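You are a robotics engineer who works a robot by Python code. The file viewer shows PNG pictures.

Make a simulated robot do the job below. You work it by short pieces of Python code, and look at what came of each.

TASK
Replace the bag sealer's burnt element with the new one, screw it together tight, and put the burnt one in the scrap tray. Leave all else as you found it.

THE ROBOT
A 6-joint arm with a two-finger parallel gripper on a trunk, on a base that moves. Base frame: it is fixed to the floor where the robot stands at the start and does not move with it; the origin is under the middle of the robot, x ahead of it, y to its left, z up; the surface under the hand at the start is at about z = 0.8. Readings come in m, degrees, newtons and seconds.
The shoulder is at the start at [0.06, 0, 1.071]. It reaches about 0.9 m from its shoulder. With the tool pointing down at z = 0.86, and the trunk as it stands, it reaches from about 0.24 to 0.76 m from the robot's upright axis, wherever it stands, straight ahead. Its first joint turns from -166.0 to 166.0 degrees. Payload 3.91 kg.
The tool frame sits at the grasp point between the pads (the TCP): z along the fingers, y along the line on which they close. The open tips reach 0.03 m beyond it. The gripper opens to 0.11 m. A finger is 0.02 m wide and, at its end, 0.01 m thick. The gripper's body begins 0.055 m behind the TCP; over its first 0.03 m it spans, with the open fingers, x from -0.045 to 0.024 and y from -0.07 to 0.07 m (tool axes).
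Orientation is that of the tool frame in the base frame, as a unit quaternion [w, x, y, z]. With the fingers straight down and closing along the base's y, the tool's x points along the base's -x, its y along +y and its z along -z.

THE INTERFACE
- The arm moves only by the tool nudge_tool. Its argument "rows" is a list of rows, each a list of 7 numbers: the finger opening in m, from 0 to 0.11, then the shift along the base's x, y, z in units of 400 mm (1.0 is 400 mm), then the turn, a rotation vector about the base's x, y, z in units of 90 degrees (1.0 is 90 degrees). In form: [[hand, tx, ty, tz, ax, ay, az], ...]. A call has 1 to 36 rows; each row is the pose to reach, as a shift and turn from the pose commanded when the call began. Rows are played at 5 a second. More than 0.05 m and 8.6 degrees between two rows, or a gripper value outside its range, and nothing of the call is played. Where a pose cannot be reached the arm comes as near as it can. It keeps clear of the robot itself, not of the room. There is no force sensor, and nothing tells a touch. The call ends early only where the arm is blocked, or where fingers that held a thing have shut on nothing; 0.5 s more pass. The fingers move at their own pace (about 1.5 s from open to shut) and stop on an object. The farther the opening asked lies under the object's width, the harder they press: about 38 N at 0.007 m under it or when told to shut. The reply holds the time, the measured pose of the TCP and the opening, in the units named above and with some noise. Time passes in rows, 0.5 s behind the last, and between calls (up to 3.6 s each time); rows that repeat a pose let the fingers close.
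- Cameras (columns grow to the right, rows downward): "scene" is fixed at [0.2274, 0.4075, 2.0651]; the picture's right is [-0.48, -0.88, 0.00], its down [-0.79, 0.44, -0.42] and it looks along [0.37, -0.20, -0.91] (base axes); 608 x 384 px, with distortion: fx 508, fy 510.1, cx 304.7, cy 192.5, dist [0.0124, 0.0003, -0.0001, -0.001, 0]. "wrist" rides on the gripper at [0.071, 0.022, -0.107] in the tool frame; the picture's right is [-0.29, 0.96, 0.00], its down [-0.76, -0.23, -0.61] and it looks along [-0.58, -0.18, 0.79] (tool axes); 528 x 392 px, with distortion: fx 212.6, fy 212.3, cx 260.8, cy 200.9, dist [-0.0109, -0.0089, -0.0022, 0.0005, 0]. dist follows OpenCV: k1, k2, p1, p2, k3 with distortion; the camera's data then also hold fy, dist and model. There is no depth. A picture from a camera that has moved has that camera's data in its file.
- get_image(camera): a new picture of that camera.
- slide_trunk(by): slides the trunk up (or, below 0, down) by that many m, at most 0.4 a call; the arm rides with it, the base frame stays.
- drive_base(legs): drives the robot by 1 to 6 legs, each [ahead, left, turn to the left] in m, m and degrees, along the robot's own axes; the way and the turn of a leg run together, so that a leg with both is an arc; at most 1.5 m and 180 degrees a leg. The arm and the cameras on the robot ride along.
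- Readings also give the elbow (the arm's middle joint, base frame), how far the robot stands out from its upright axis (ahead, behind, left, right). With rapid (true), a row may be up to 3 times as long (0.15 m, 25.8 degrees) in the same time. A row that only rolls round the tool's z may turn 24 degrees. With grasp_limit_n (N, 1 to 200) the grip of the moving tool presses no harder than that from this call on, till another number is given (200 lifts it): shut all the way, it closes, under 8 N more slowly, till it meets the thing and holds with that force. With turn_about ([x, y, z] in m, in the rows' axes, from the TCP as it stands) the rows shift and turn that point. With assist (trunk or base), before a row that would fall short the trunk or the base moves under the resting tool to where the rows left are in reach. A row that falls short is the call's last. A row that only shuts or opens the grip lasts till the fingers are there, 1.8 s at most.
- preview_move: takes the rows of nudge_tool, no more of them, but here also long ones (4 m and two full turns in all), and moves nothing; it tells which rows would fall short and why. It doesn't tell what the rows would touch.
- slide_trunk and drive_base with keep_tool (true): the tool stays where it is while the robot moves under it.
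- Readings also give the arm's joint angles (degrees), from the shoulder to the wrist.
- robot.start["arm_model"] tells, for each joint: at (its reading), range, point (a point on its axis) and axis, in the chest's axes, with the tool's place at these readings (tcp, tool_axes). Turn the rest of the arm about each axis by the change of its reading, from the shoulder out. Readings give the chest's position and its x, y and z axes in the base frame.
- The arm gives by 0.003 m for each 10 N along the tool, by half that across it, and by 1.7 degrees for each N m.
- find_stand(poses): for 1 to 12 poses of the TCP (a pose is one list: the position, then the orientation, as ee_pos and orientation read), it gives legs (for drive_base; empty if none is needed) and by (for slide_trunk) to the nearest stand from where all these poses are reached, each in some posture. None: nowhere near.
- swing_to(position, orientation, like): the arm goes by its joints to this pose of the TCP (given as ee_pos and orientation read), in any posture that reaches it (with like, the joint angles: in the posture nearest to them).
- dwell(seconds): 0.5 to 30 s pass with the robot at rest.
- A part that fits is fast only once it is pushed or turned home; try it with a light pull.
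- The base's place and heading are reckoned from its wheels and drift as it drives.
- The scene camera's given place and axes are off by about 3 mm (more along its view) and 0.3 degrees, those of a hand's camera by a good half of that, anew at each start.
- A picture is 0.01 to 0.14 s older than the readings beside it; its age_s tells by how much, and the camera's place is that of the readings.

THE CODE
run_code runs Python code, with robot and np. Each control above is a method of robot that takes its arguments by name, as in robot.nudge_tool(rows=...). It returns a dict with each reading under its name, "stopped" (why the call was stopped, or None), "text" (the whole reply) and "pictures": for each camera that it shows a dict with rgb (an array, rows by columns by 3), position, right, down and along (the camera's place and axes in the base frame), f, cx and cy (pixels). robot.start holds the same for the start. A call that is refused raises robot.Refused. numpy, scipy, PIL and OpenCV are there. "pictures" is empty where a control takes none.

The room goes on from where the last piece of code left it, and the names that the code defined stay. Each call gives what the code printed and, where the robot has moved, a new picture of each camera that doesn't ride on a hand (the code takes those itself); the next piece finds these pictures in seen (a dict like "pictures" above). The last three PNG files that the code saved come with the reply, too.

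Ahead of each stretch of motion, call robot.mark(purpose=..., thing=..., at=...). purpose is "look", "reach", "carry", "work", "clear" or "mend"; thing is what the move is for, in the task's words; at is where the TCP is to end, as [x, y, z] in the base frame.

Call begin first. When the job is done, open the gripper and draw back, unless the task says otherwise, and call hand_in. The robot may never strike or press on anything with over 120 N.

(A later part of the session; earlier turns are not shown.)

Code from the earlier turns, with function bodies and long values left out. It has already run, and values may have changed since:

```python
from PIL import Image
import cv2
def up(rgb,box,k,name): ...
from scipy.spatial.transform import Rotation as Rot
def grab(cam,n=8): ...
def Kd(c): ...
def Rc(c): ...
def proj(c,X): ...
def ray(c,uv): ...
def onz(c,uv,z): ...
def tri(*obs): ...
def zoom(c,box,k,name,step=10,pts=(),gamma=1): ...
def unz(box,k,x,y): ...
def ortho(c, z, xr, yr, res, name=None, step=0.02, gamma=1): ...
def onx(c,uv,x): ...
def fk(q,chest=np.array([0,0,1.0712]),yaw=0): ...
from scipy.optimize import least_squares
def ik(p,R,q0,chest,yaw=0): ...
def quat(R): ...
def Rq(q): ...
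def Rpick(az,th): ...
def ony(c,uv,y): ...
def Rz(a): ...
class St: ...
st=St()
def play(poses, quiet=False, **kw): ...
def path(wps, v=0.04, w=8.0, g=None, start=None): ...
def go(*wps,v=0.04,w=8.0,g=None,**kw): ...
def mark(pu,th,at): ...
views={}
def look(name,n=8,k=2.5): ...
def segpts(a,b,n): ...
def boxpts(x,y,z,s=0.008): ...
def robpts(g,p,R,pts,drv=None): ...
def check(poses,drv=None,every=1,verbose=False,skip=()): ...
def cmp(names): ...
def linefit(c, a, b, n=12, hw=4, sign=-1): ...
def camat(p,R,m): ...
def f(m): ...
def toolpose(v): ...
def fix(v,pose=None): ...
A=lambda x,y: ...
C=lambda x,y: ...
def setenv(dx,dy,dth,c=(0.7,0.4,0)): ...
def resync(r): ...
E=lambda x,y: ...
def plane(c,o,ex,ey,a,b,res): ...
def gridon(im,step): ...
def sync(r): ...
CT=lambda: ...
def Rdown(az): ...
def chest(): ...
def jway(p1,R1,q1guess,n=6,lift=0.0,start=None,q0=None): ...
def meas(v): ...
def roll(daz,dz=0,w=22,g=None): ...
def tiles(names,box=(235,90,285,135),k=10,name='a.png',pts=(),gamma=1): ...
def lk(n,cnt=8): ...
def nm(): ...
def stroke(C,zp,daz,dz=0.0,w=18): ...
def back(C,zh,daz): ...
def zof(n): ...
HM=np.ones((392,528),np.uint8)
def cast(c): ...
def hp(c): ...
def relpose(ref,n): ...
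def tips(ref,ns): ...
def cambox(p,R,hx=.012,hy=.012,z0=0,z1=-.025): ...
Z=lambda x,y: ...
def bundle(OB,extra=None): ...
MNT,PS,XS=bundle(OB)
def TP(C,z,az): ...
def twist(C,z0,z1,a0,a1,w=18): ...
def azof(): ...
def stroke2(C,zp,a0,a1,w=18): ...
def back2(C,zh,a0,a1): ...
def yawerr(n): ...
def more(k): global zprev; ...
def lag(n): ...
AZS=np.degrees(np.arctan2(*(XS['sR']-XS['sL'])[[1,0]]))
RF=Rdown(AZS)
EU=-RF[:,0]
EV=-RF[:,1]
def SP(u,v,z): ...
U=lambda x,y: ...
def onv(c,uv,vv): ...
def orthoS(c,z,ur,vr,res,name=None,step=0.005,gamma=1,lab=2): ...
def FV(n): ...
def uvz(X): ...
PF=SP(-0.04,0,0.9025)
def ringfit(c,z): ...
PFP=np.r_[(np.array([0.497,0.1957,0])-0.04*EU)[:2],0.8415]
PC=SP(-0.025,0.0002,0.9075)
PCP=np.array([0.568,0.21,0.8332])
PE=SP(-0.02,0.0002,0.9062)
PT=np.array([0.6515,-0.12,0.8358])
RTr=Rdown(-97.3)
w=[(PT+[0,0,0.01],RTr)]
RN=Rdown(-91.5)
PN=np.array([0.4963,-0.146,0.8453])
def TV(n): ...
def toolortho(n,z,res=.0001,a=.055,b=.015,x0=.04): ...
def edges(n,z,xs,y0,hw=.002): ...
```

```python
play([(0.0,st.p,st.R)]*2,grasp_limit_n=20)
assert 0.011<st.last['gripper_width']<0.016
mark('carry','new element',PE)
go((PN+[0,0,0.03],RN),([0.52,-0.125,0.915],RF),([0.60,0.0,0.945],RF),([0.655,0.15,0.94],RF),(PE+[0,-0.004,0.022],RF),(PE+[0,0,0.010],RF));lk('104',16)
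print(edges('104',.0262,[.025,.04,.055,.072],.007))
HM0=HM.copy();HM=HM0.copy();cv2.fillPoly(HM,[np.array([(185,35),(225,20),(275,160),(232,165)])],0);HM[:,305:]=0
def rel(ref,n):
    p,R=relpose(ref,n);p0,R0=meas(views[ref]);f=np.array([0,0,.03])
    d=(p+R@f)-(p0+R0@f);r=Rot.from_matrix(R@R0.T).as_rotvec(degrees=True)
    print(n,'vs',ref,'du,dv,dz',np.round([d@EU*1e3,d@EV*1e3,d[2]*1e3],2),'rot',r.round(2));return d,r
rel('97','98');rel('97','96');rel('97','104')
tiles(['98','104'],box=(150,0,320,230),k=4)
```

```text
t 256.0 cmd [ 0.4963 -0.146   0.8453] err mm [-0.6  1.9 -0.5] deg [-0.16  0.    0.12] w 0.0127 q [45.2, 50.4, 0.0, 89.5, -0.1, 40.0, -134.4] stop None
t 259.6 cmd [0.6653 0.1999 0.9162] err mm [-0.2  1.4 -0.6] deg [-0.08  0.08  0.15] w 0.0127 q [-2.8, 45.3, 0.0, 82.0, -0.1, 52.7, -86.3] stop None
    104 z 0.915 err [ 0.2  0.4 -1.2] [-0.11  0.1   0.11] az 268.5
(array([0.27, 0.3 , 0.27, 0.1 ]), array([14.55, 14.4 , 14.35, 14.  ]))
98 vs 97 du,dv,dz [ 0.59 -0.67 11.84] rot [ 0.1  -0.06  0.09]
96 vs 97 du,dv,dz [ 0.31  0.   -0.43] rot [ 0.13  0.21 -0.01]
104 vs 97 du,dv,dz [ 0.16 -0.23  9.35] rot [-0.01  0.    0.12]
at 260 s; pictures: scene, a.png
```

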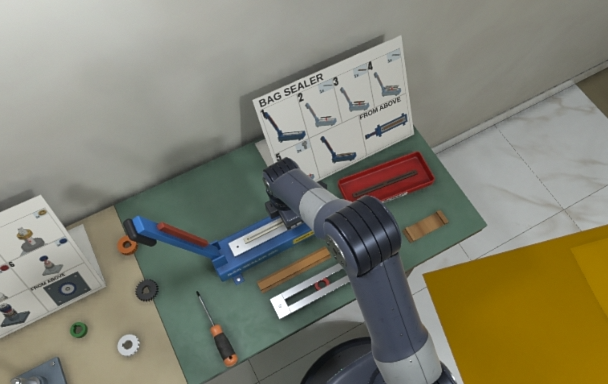

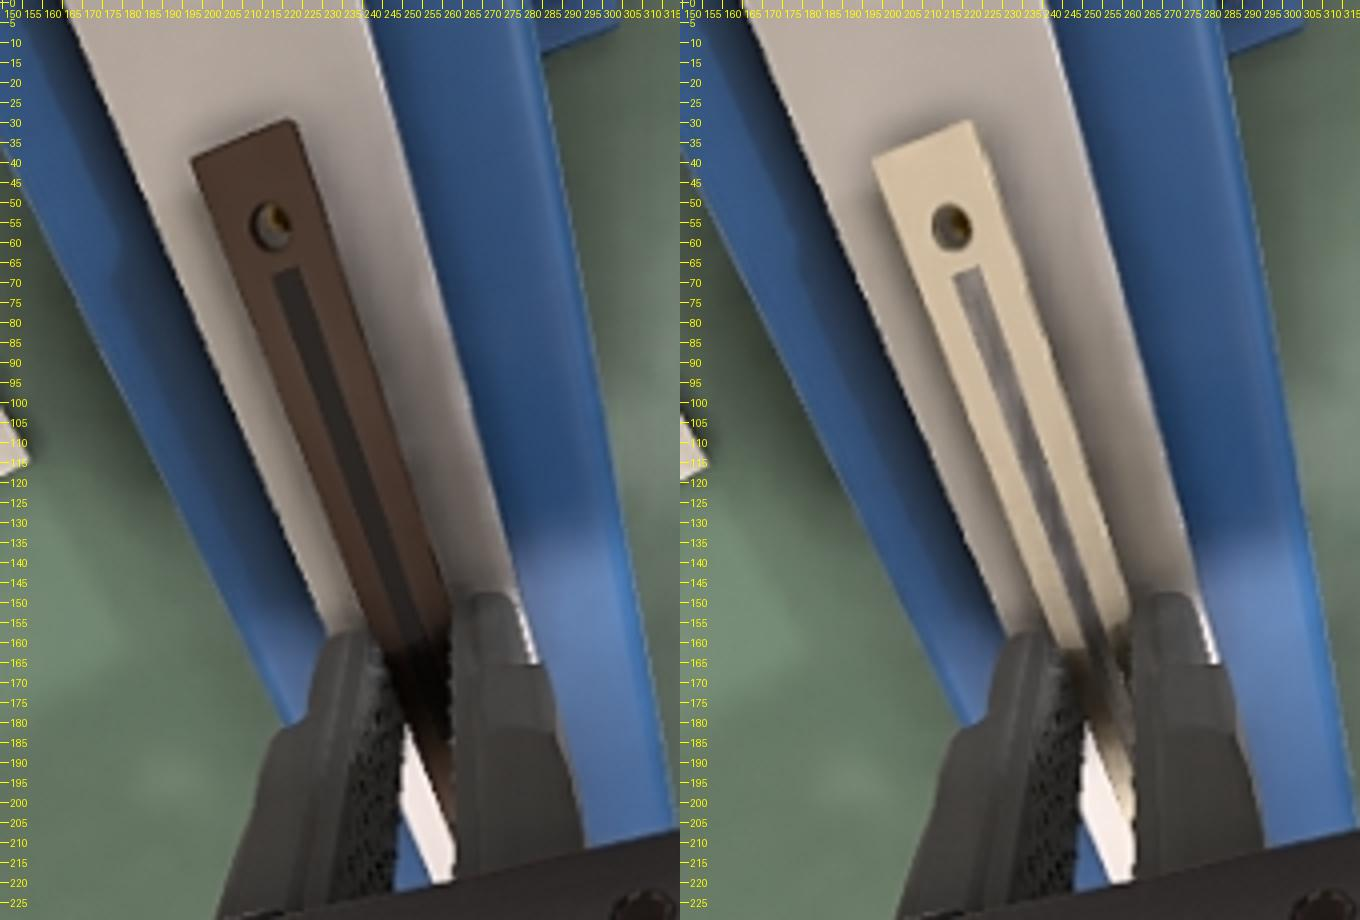

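```python
PE2=PE+EV*0.0002-EU*0.0001
go((PE2+[0,0,-0.001],Rdown(AZS-0.08)),v=0.0025);lk('105',16);rel('97','105')
Image.fromarray(np.vstack([toolortho(n,.0262) for n in('97','104','105')])).save('a.png')
views['S']=grab('scene',24);zoom(views['S'],(220,205,300,265),16,'b.png',5,gamma=1.5)
```

```text
t 261.2 cmd [0.6654 0.1998 0.9052] err mm [-0.6  0.5  1.3] deg [-0.08  0.08  0.23] w 0.0127 q [-2.8, 46.3, 0.0, 82.2, -0.1, 51.5, -86.3] stop None
    105 z 0.9061 err [0.  0.2 0.9] [-0.13  0.07  0.17] az 268.4
105 vs 97 du,dv,dz [ 0.1  -0.    0.39] rot [-0.03  0.05  0.06]
at 261 s; pictures: scene, a.png, b.png
```

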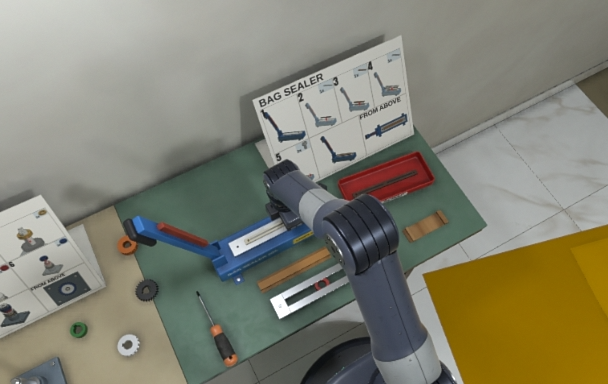

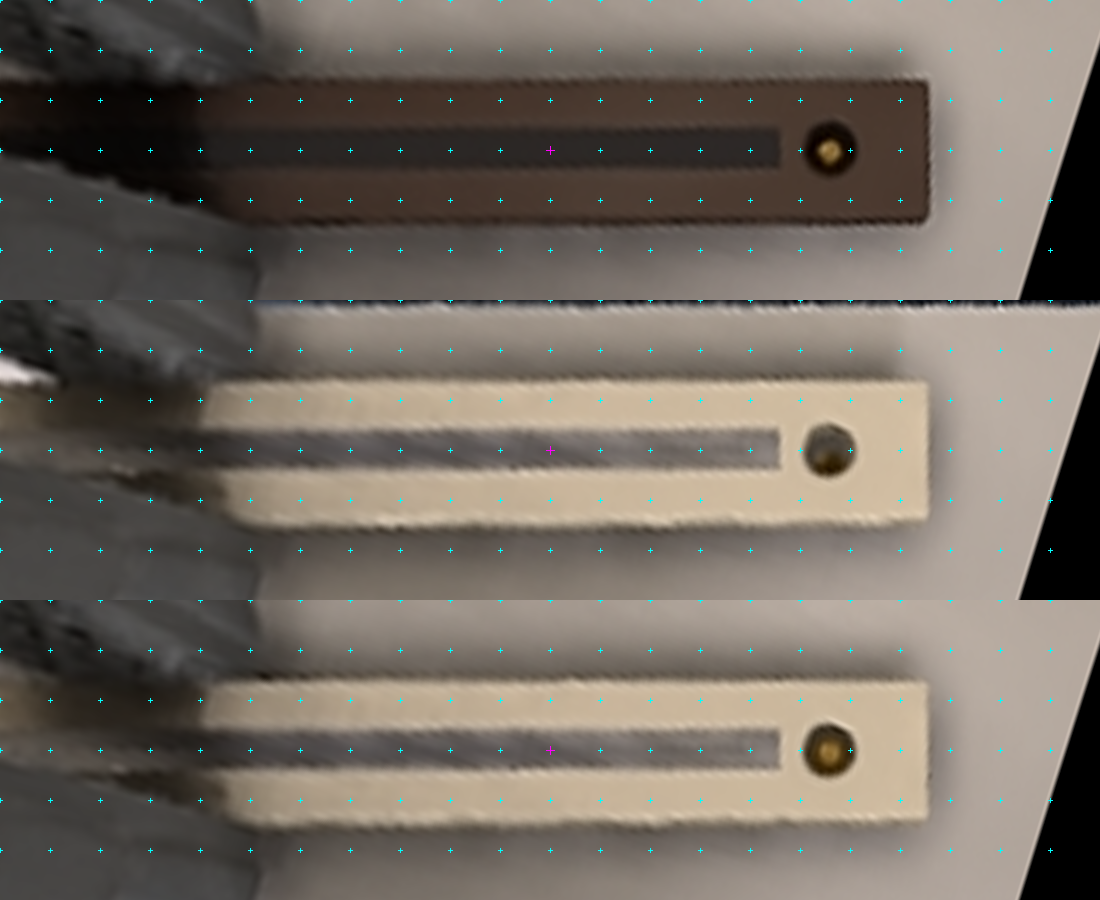

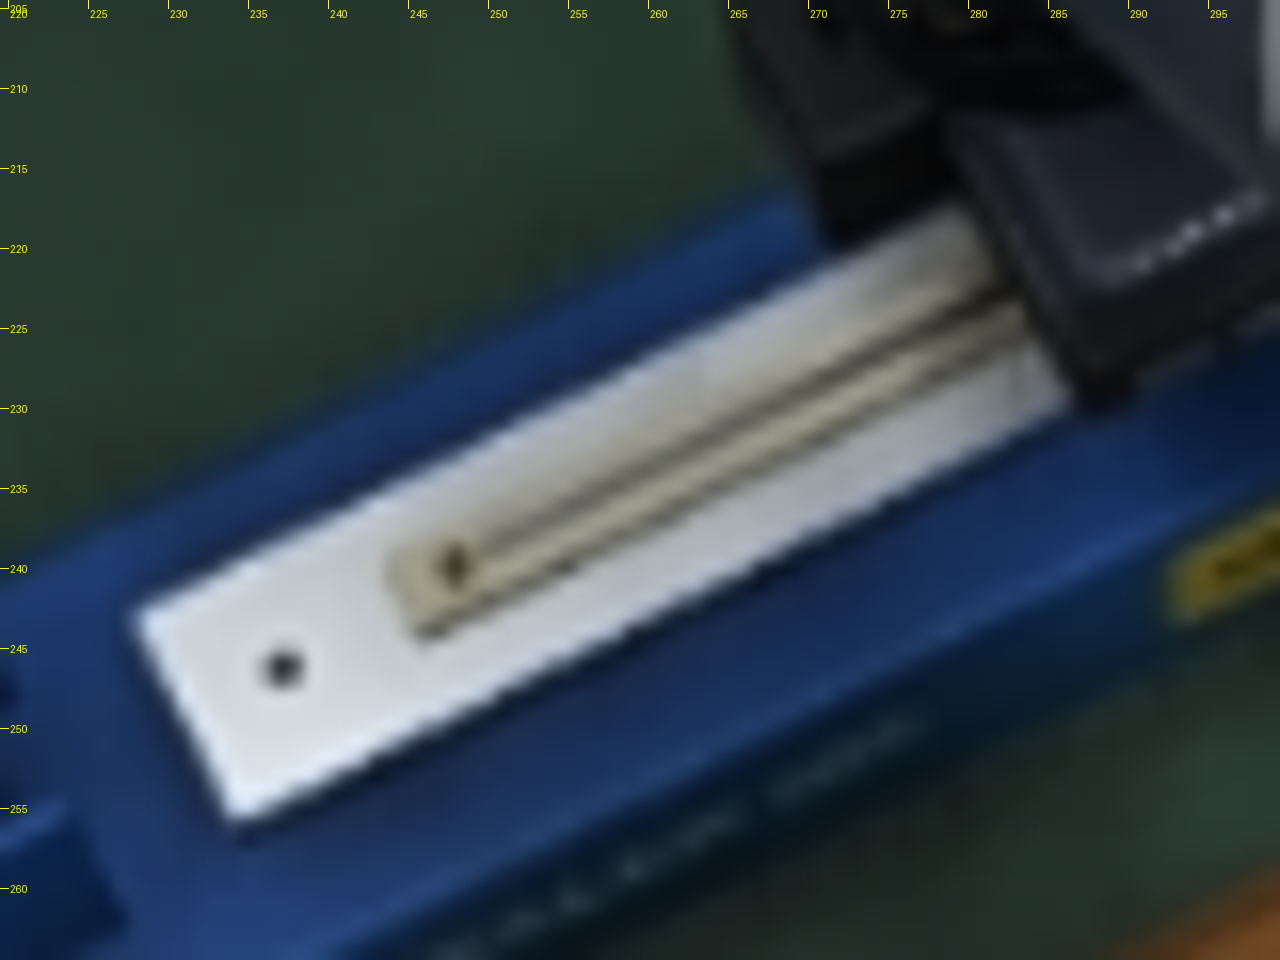

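```python
mark('work','new element',PE2)
play([(0.0,PE2+[0,0,-0.003],st.R),(0.0,PE2+[0,0,-0.0045],st.R)]);lk('106',16);rel('97','106')
Image.fromarray(np.vstack([toolortho(n,.0262) for n in('97','105','106')])).save('a.png')
```

```text
t 261.8 cmd [0.6654 0.1998 0.9017] err mm [-0.5  0.5  4.8] deg [-0.08  0.08  0.23] w 0.0127 q [-2.8, 46.4, 0.0, 82.1, -0.1, 51.6, -86.4] stop None
    106 z 0.9063 err [-0.4  0.7  4.6] [-0.14  0.09  0.21] az 268.4
106 vs 97 du,dv,dz [0.13 0.02 0.36] rot [-0.03  0.04  0.05]
at 262 s; pictures: scene, a.png
```

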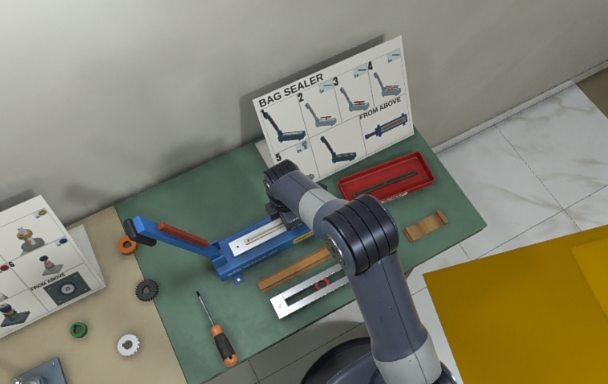

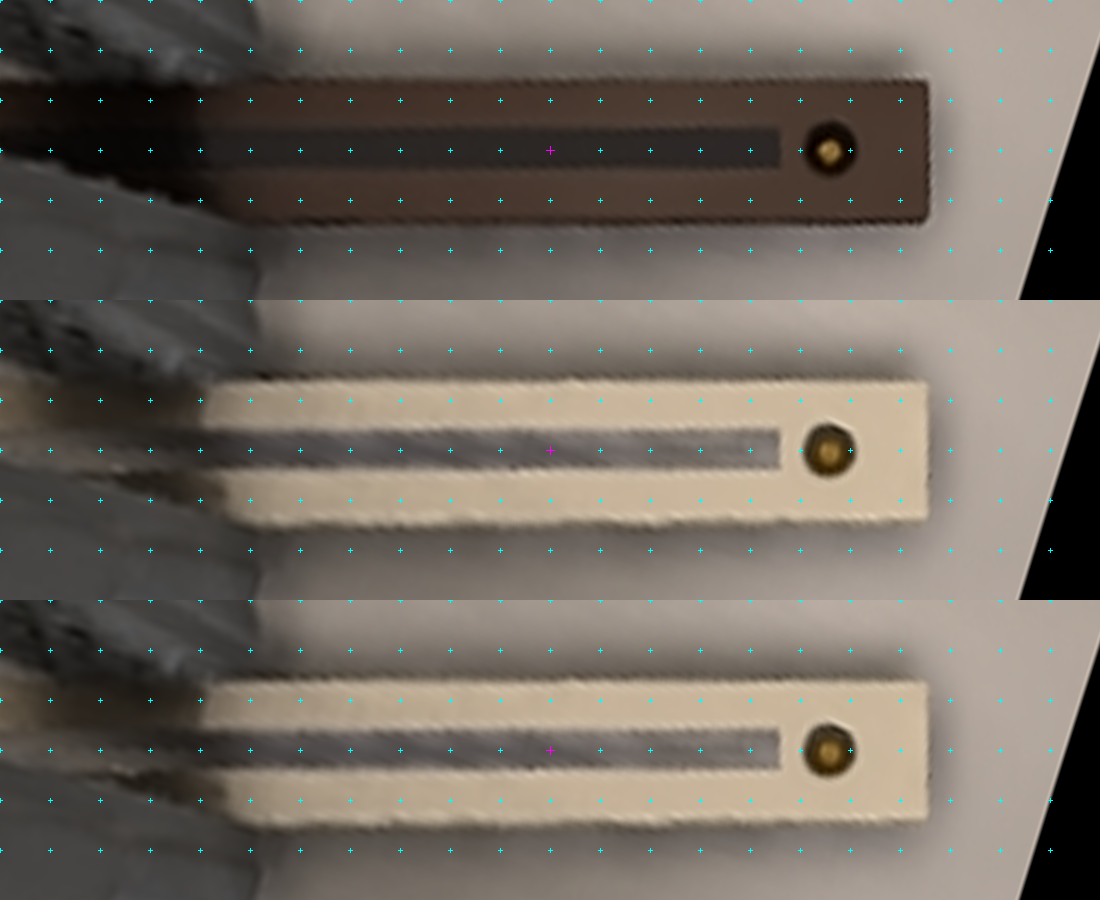

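```python
mark('clear','new element',SP(-0.025,0,0.93))
play([(0.0,PE2+[0,0,0.0003],st.R),(0.03,PE2+[0,0,0.0003],st.R)])
mark('reach','cover strip',PCP)
go((SP(-0.022,0,0.93),RF),([0.61,0.20,0.94],RF),v=0.03);look('107',16,k=0)
Image.fromarray(np.vstack([orthoS(FV(n),.878,(-.145,0.02),(-.025,.025),.00012,gamma=g) for n,g in(('94',1),('107',2.5))])).save('b.png')
go(([0.575,0.208,0.925],RF),(PCP+[0,0,0.06],RF),(PCP+[0,0,0.015],RF),v=0.035);go((PCP+[0,0,0.0005],RF),v=0.007);lk('108',16)
tiles(['90','93','108'],box=(150,0,320,230),k=3)
```

```text
t 262.5 cmd [0.6654 0.1998 0.9065] err mm [-0.6  0.  -0.4] deg [-0.16  0.16  0.15] w 0.0298 q [-2.8, 46.3, 0.0, 82.2, -0.2, 51.6, -86.4] stop None
t 264.1 cmd [0.61 0.2  0.94] err mm [-1.   0.5 -0.4] deg [-0.16  0.    0.07] w 0.0298 q [-3.2, 36.3, 0.0, 93.4, -0.2, 50.4, -85.9] stop None
t 265.7 cmd [0.568  0.21   0.8482] err mm [-1.4 -0.1 -2.1] deg [-0.16  0.16  0.07] w 0.0298 q [-4.8, 44.6, 0.0, 102.8, -0.2, 32.8, -84.3] stop None
t 267.1 cmd [0.568  0.21   0.8337] err mm [-0.8  1.8  0.5] deg [-0.16  0.    0.07] w 0.0298 q [-4.9, 46.6, 0.0, 102.7, -0.2, 30.8, -84.2] stop None
    108 z 0.8338 err [-1.4  0.7  0.1] [-0.15  0.07  0.1 ] az 268.5
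at 267 s; pictures: scene, b.png, a.png
```

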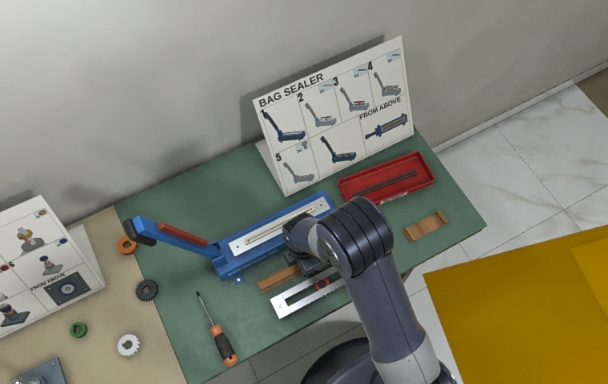

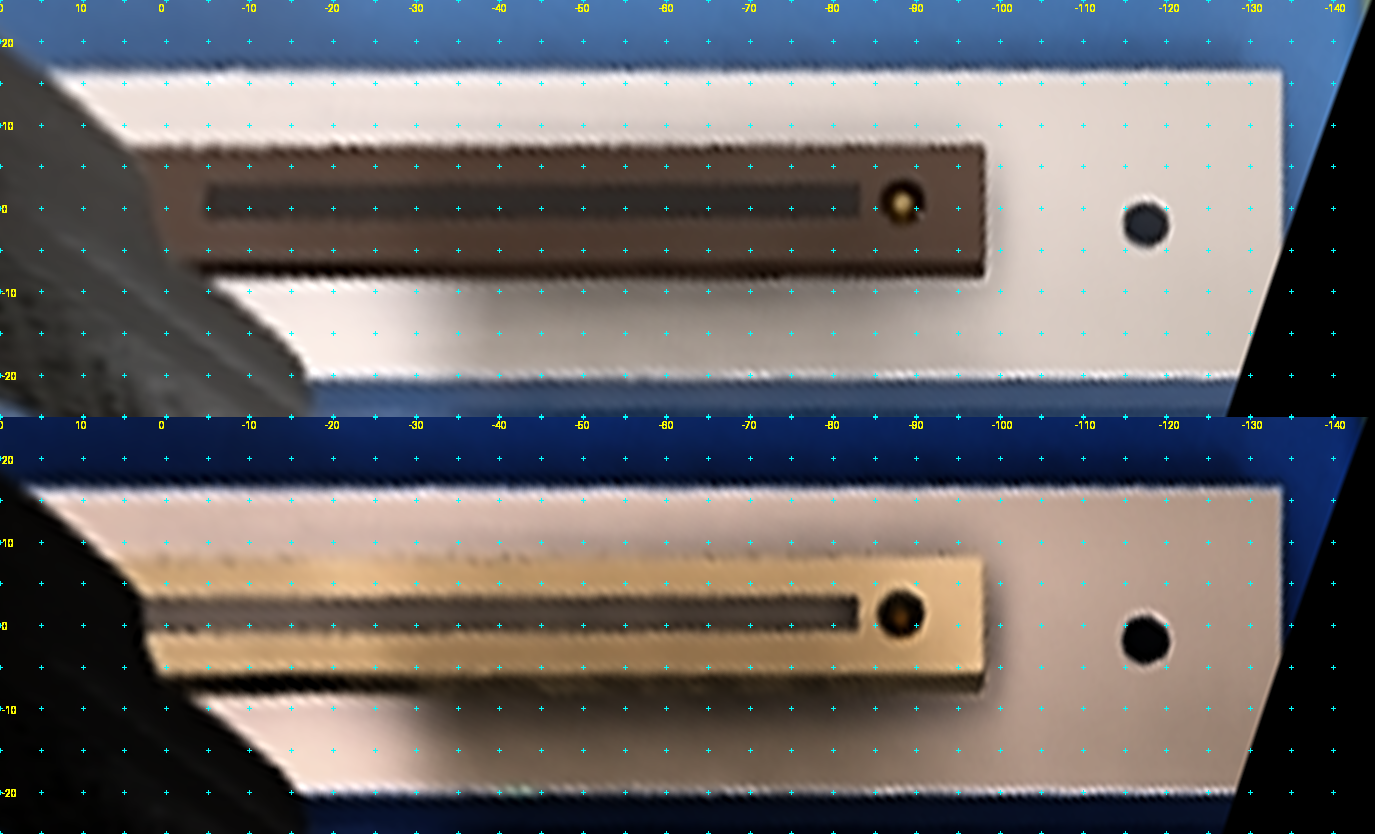

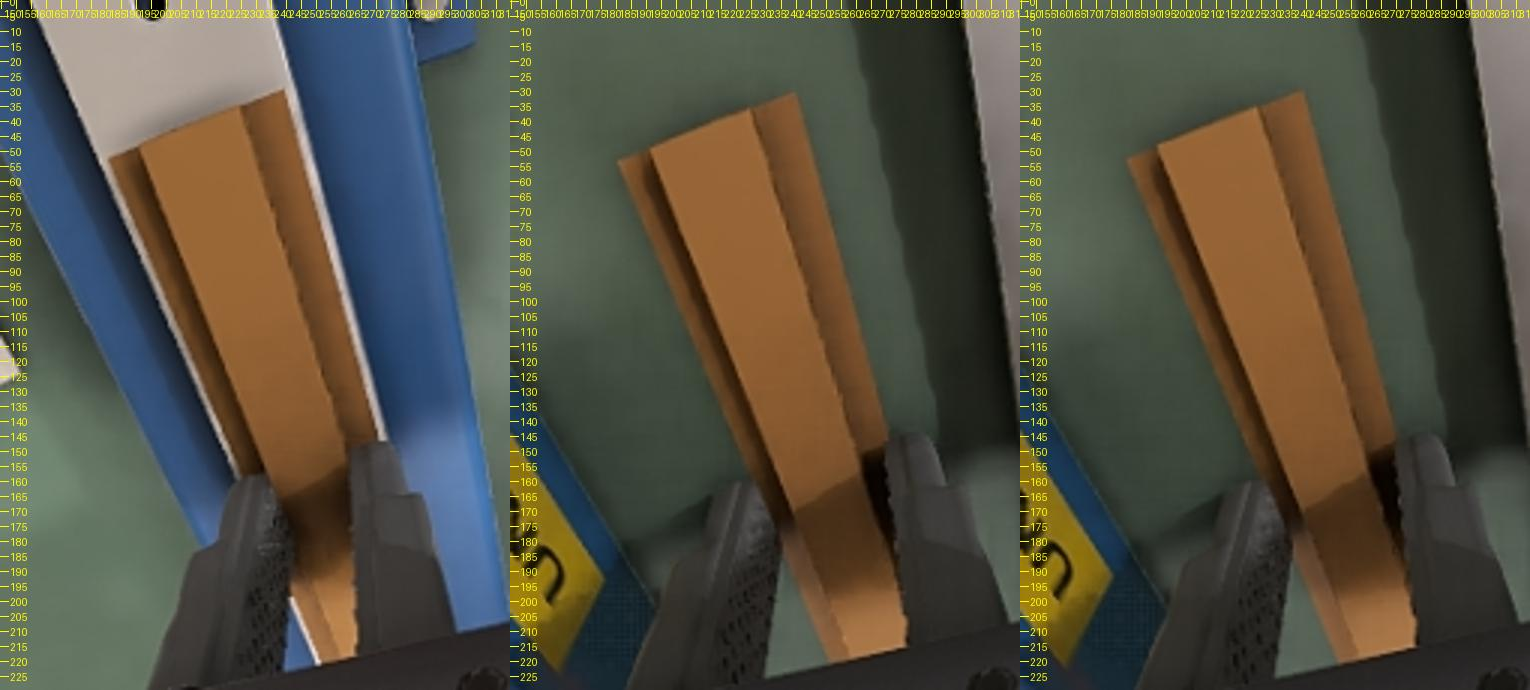

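```python
play([(0.0,st.p,st.R)]*2,grasp_limit_n=10)
assert 0.016<st.last['gripper_width']<0.02
mark('carry','cover strip',PC)
go((PCP+[0,0,0.06],RF),([0.58,0.208,0.925],RF),([0.63,0.20,0.937],RF),(PC+[0,0,0.022],RF),(PC+[0,0,0.011],RF),v=0.03);lk('109',16)
HM=HM0.copy();cv2.fillPoly(HM,[np.array([(181,50),(246,24),(277,150),(226,165)])],0);HM[:,305:]=0
rel('90','91');rel('90','109')
for n in('91','109'):print(n,edges(n,.025,[.025,.04,.055,.068],.0093))
Image.fromarray(np.vstack([toolortho(n,.025,b=.022) for n in('91','109')])).save('a.png')
```

```text
t 268.6 cmd [0.568  0.21   0.8337] err mm [-0.5  1.8  0.4] deg [ 0.08 -0.08  0.07] w 0.0181 q [-4.8, 46.6, 0.0, 102.8, 0.1, 30.6, -84.6] stop None
t 270.8 cmd [0.6651 0.1949 0.9185] err mm [-0.5  0.7  1.6] deg [0.08 0.24 0.07] w 0.0181 q [-2.2, 45.0, 0.0, 81.9, 0.1, 53.2, -87.1] stop None
    109 z 0.9193 err [-0.   0.8  0.8] [0.06 0.16 0.11] az 268.5
91 vs 90 du,dv,dz [ 0.34 -0.35 17.63] rot [ 0.03 -0.11  0.09]
109 vs 90 du,dv,dz [ 0.73  0.   11.12] rot [ 0.08 -0.07  0.2 ]
91 (array([0.2 , 0.15, 0.22, 0.27]), array([18.6 , 18.6 , 18.55, 18.65]))
109 (array([0.17, 0.2 , 0.25, 0.27]), array([18.55, 18.5 , 18.5 , 18.55]))
at 271 s; pictures: scene, a.png
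```

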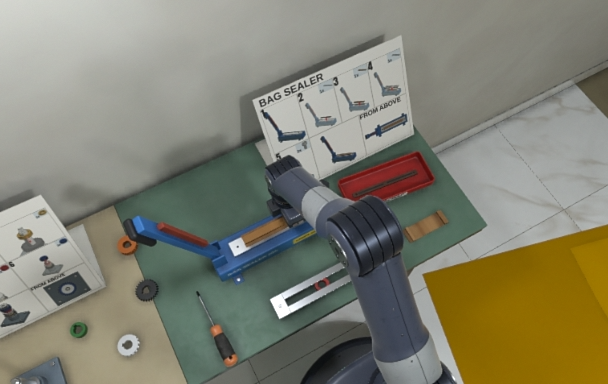

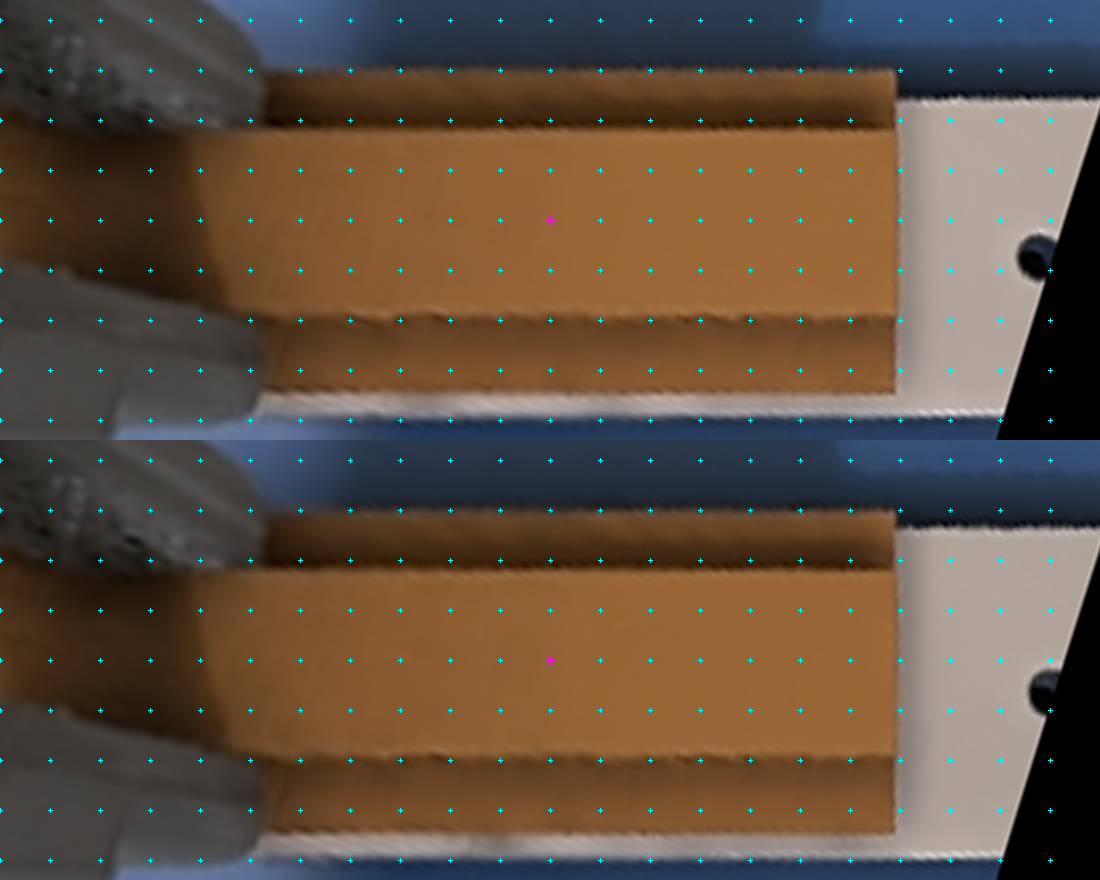

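```python
PC2=PC-EU*0.0007;RC2=Rdown(AZS-0.15)
go((PC2+[0,0,0.006],RC2),(PC2+[0,0,-0.0012],RC2),v=0.003);lk('110',16);d,r=rel('90','110')
if abs(d[2])<0.0008:
    play([(0.0,PC2+[0,0,0.0003],RC2),(0.032,PC2+[0,0,0.0003],RC2)]);lk('111',16);rel('90','111')
    Image.fromarray(np.vstack([orthoS(fix(views[n],relpose('90',n)),.876,(-.125,0.0),(-.025,.025),.0001) for n in('89','111')])).save('a.png')
```

```text
t 272.2 cmd [0.6651 0.1942 0.9063] err mm [-0.6  0.7  1.7] deg [ 0.16 -0.    0.22] w 0.0181 q [-2.0, 46.0, 0.0, 82.4, 0.1, 51.5, -87.3] stop None
    110 z 0.9083 err [-1.1 -0.2  2. ] [ 0.1  -0.    0.25] az 268.3
110 vs 90 du,dv,dz [-0.55 -0.08  0.07] rot [-0.08 -0.14  0.03]
t 272.9 cmd [0.6651 0.1942 0.9078] err mm [-0.8 -0.4 -0.2] deg [0.08 0.08 0.22] w 0.0321 q [-2.0, 45.9, 0.0, 82.5, 0.1, 51.6, -87.3] stop None
    111 z 0.9083 err [-1.6 -0.5  0.5] [0.06 0.08 0.25] az 268.3
111 vs 90 du,dv,dz [-0.59 -0.71  0.44] rot [-0.07 -0.08  0.07]
at 273 s; pictures: scene, a.png
```

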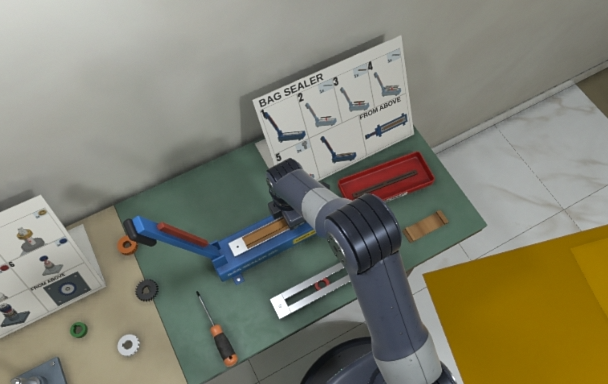

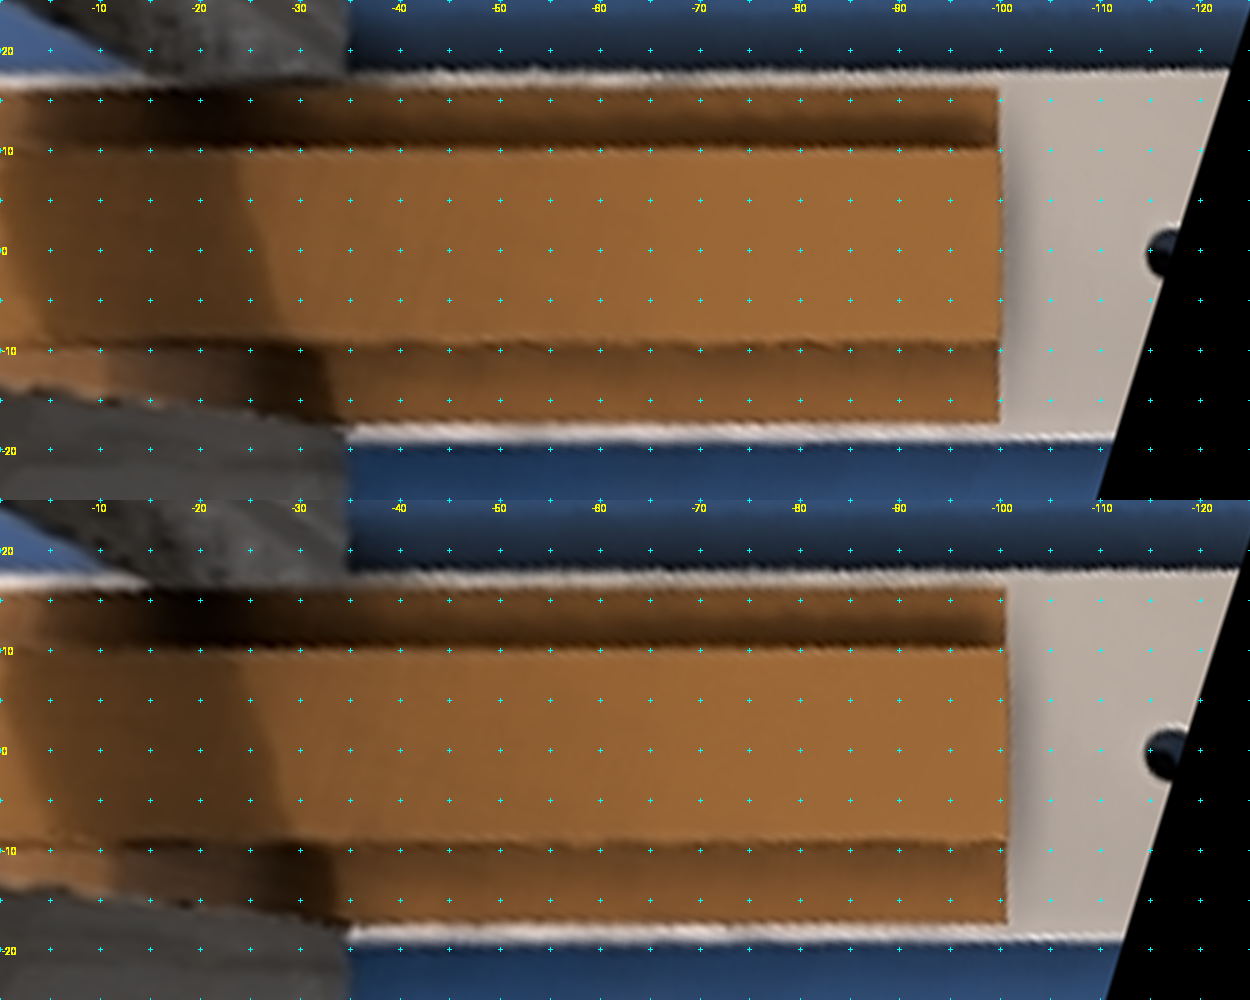

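```python
mark('reach','clamp frame',PFP)
w=[(PC2+[0,0,0.025],RF)];w2=[([0.60,0.185,0.945],RF),([0.52,0.162,0.915],RF),(PFP+[0,0,0.04],RF),(PFP+[0,0,0.015],RF)]
play(path(w,v=0.02)+path(w2,v=0.035,start=w[0],g=0.07)+path([(PFP+[0,0,0.0003],RF)],v=0.007,start=w2[-1],g=0.07));lk('112',16)
Image.fromarray(np.vstack([toolortho(n,.024,b=.032,res=.00013,x0=.045) for n in('84','112')])).save('a.png')
```

```text
t 276.3 cmd [0.4959 0.1557 0.8418] err mm [ 0.2 -0.7  0.2] deg [0.   0.16 0.07] w 0.0704 q [4.1, 40.4, 0.0, 116.3, 0.1, 23.4, -93.4] stop None
    112 z 0.8424 err [-0.5  0.2  0.6] [0.01 0.16 0.07] az 268.5
at 276 s; pictures: scene, a.png
```

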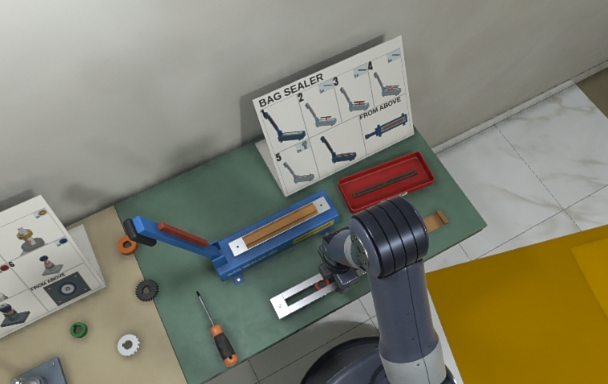

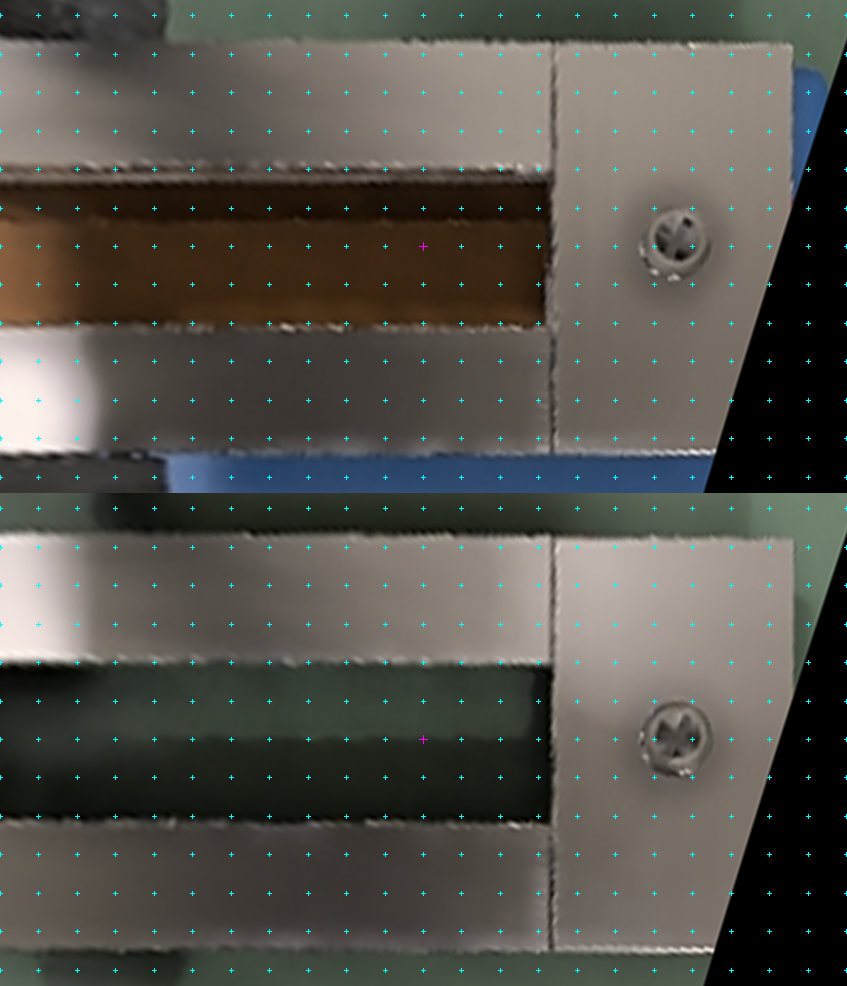

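```python
play([(0.0,st.p,st.R)]*2,grasp_limit_n=30)
assert 0.051<st.last['gripper_width']<0.056
mark('carry','clamp frame',PF)
go((PFP+[0,0,0.03],RF),([0.51,0.158,0.905],RF),([0.56,0.166,0.932],RF),([0.64,0.177,0.937],RF),(PF+[0,0,0.025],RF),(PF+[0,0,0.011],RF),v=0.02);lk('113',16)
HM=HM0.copy();cv2.fillPoly(HM,[np.array([(143,12),(180,0),(262,0),(308,210),(236,225)])],0);HM[:,330:]=0
rel('82','83');rel('82','81');rel('82','113')
for n in('83','113'):print(n,edges(n,.024,[.025,.04,.055,.075],.0267))
Image.fromarray(np.vstack([toolortho(n,.024,b=.032,res=.00013,x0=.045) for n in('83','113')])).save('a.png')
views['S']=grab('scene',16);tiles(['S1','S'],box=(215,225,260,270),k=15,name='c.png')
```

```text
t 277.5 cmd [0.4959 0.1557 0.8418] err mm [-0.8  0.3  0.2] deg [-0.24  0.41  0.23] w 0.0537 q [4.0, 40.5, 0.0, 116.2, -0.4, 23.5, -92.8] stop None
t 280.9 cmd [0.6645 0.1799 0.9135] err mm [-0.2  0.9 -0.8] deg [ 0.   -0.    0.07] w 0.0537 q [-0.4, 45.5, 0.0, 82.3, 0.1, 52.2, -88.9] stop None
    113 z 0.913 err [-0.4  0.6 -0.5] [0.03 0.05 0.08] az 268.5
83 vs 82 du,dv,dz [-0.96 -1.5   4.96] rot [ 0.03 -1.39 -0.  ]
81 vs 82 du,dv,dz [-0.59  0.16 -0.98] rot [ 0.04 -0.44 -0.04]
113 vs 82 du,dv,dz [-0.73  0.67  9.95] rot [ 0.18 -0.04  0.11]
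83 (array([0.1 , 0.13, 0.23, 0.28]), array([54.  , 53.85, 53.75, 53.65]))
113 (array([-0.22, -0.17, -0.07,  0.  ]), array([54.65, 54.35, 54.35, 54.4 ]))
at 281 s; pictures: scene, a.png, c.png
```

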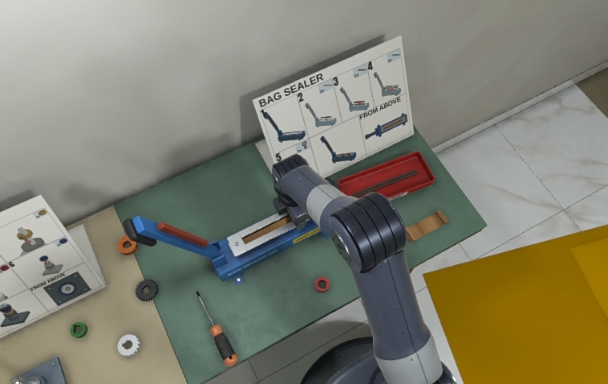

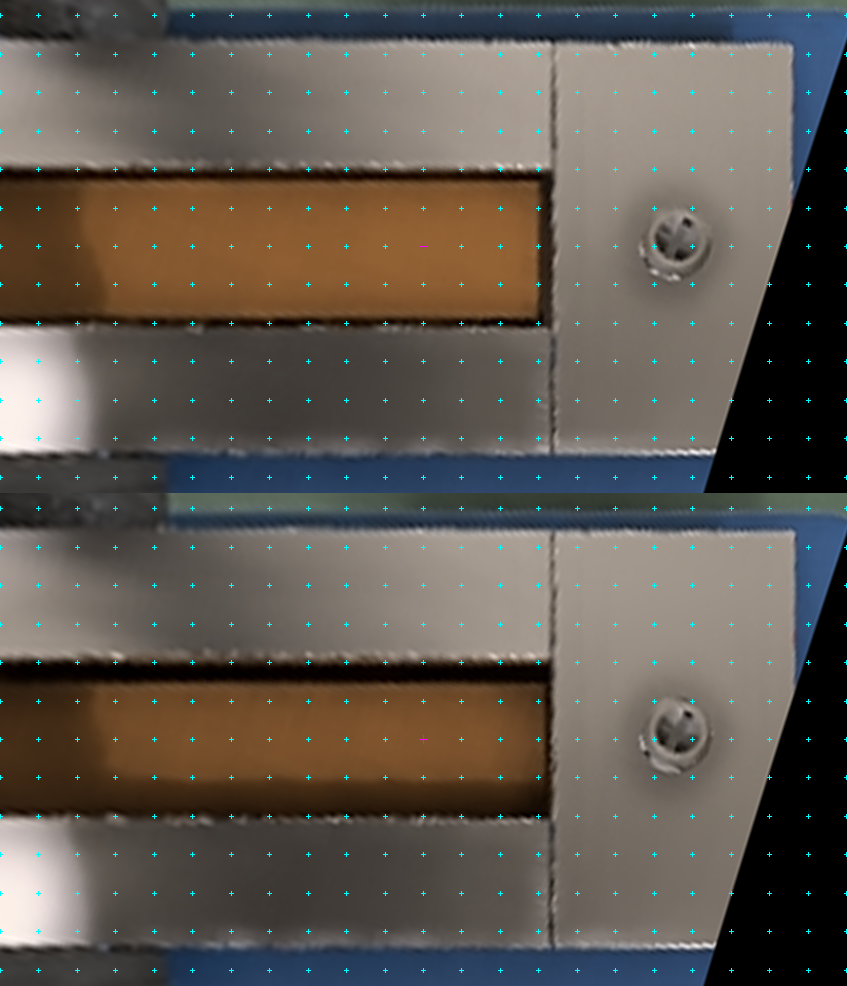

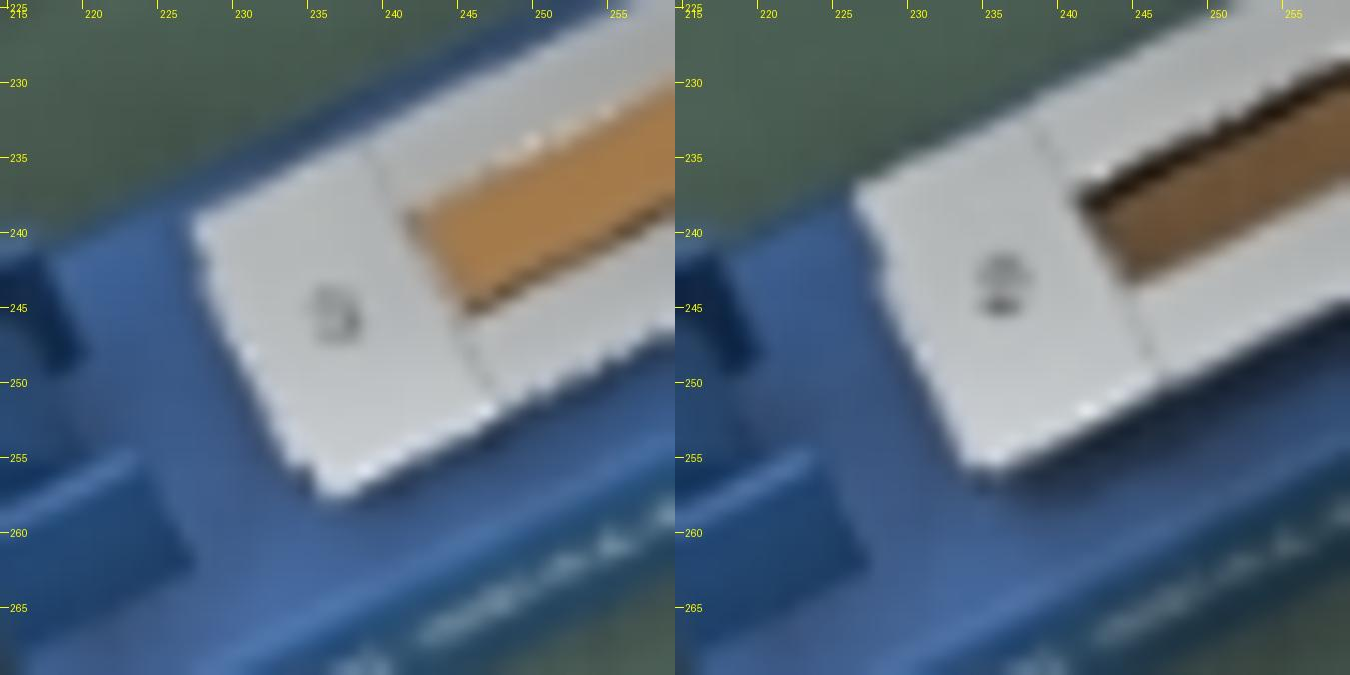

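```python
from scipy.ndimage import map_coordinates
def relxy(ref,n,mask):
    p0,R0=meas(views[ref]);c0=camat(p0,R0,MNT);X,ok=cast(c0);G0=hp(views[ref]);G=hp(views[n])
    g=np.hypot(*np.gradient(G0));m=ok&(mask>0)&(g>0.008);m[:6]=0
    X=X[m];I=G0[m];p1,R1=meas(views[n])
    pose=lambda x:(p1+[x[0]*1e-3,x[1]*1e-3,0],Rz(x[2]*.3)@R1)
    def f(x):
        uv=proj(camat(*pose(x),MNT),X);return map_coordinates(G,[uv[:,1],uv[:,0]],order=1,mode='nearest').astype(float)-I
    r=least_squares(f,np.zeros(3),jac=lambda x:np.stack([(f(x+e*.1)-f(x-e*.1))/.2 for e in np.eye(3)],1),loss='soft_l1',f_scale=.01)
    p,R=pose(r.x);t=np.array([0,0,.03]);d=p+R@t-p0-R0@t
    print(n,'vs',ref,'du dv dz',np.round([d@EU*1e3,d@EV*1e3,d[2]*1e3],2),'yaw',Rot.from_matrix(R@R0.T).as_rotvec(degrees=True)[2].round(2));return d
M=HM.copy();M[:,:120]=0;M=cv2.erode(M,np.ones((7,7),np.uint8))
for n in('81','83','84','113'):relxy('82',n,M)
Image.fromarray(np.vstack([orthoS(FV(n),.881,(-.13,-.05),(-.016,.016),.00008,gamma=.5) for n in('82','111','113')])).save('a.png')
```

```text
81 vs 82 du dv dz [-0.71  0.2  -0.3 ] yaw -0.03
83 vs 82 du dv dz [-0.65  0.03  7.45] yaw -0.05
84 vs 82 du dv dz [-1.11  0.9  30.47] yaw 0.04
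113 vs 82 du dv dz [-0.81  0.54 11.13] yaw 0.04
at 281 s; pictures: a.png
```

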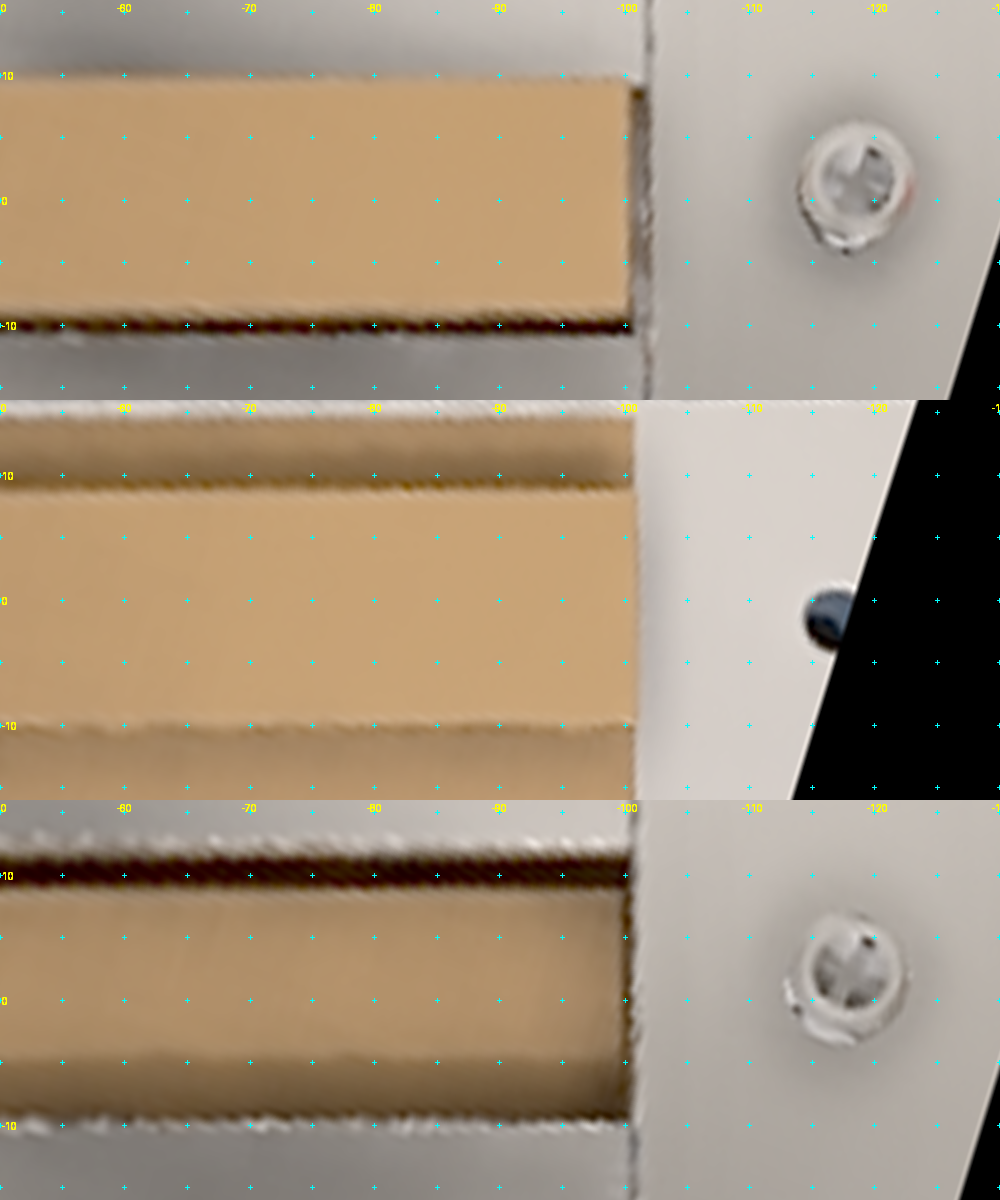

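```python
PF2=PF+EU*0.0005-EV*0.0004
go((PF2+[0,0,0.006],RF),v=0.003);lk('114',16);d=relxy('82','114',M)
Image.fromarray(np.vstack([orthoS(FV(n),.881,(-.13,.01),(-.016,.016),.0001,gamma=.5) for n in('83','114')])).save('a.png')
```

```text
t 282.1 cmd [0.6641 0.1804 0.9085] err mm [-1.   0.6 -0.4] deg [ 0.   -0.    0.07] w 0.0537 q [-0.4, 45.9, 0.0, 82.6, 0.1, 51.6, -88.8] stop None
    114 z 0.9084 err [-0.9  0.5 -0.1] [0.04 0.1  0.05] az 268.5
114 vs 82 du dv dz [-0.17 -0.25  6.59] yaw 0.04
at 282 s; pictures: scene, a.png
```

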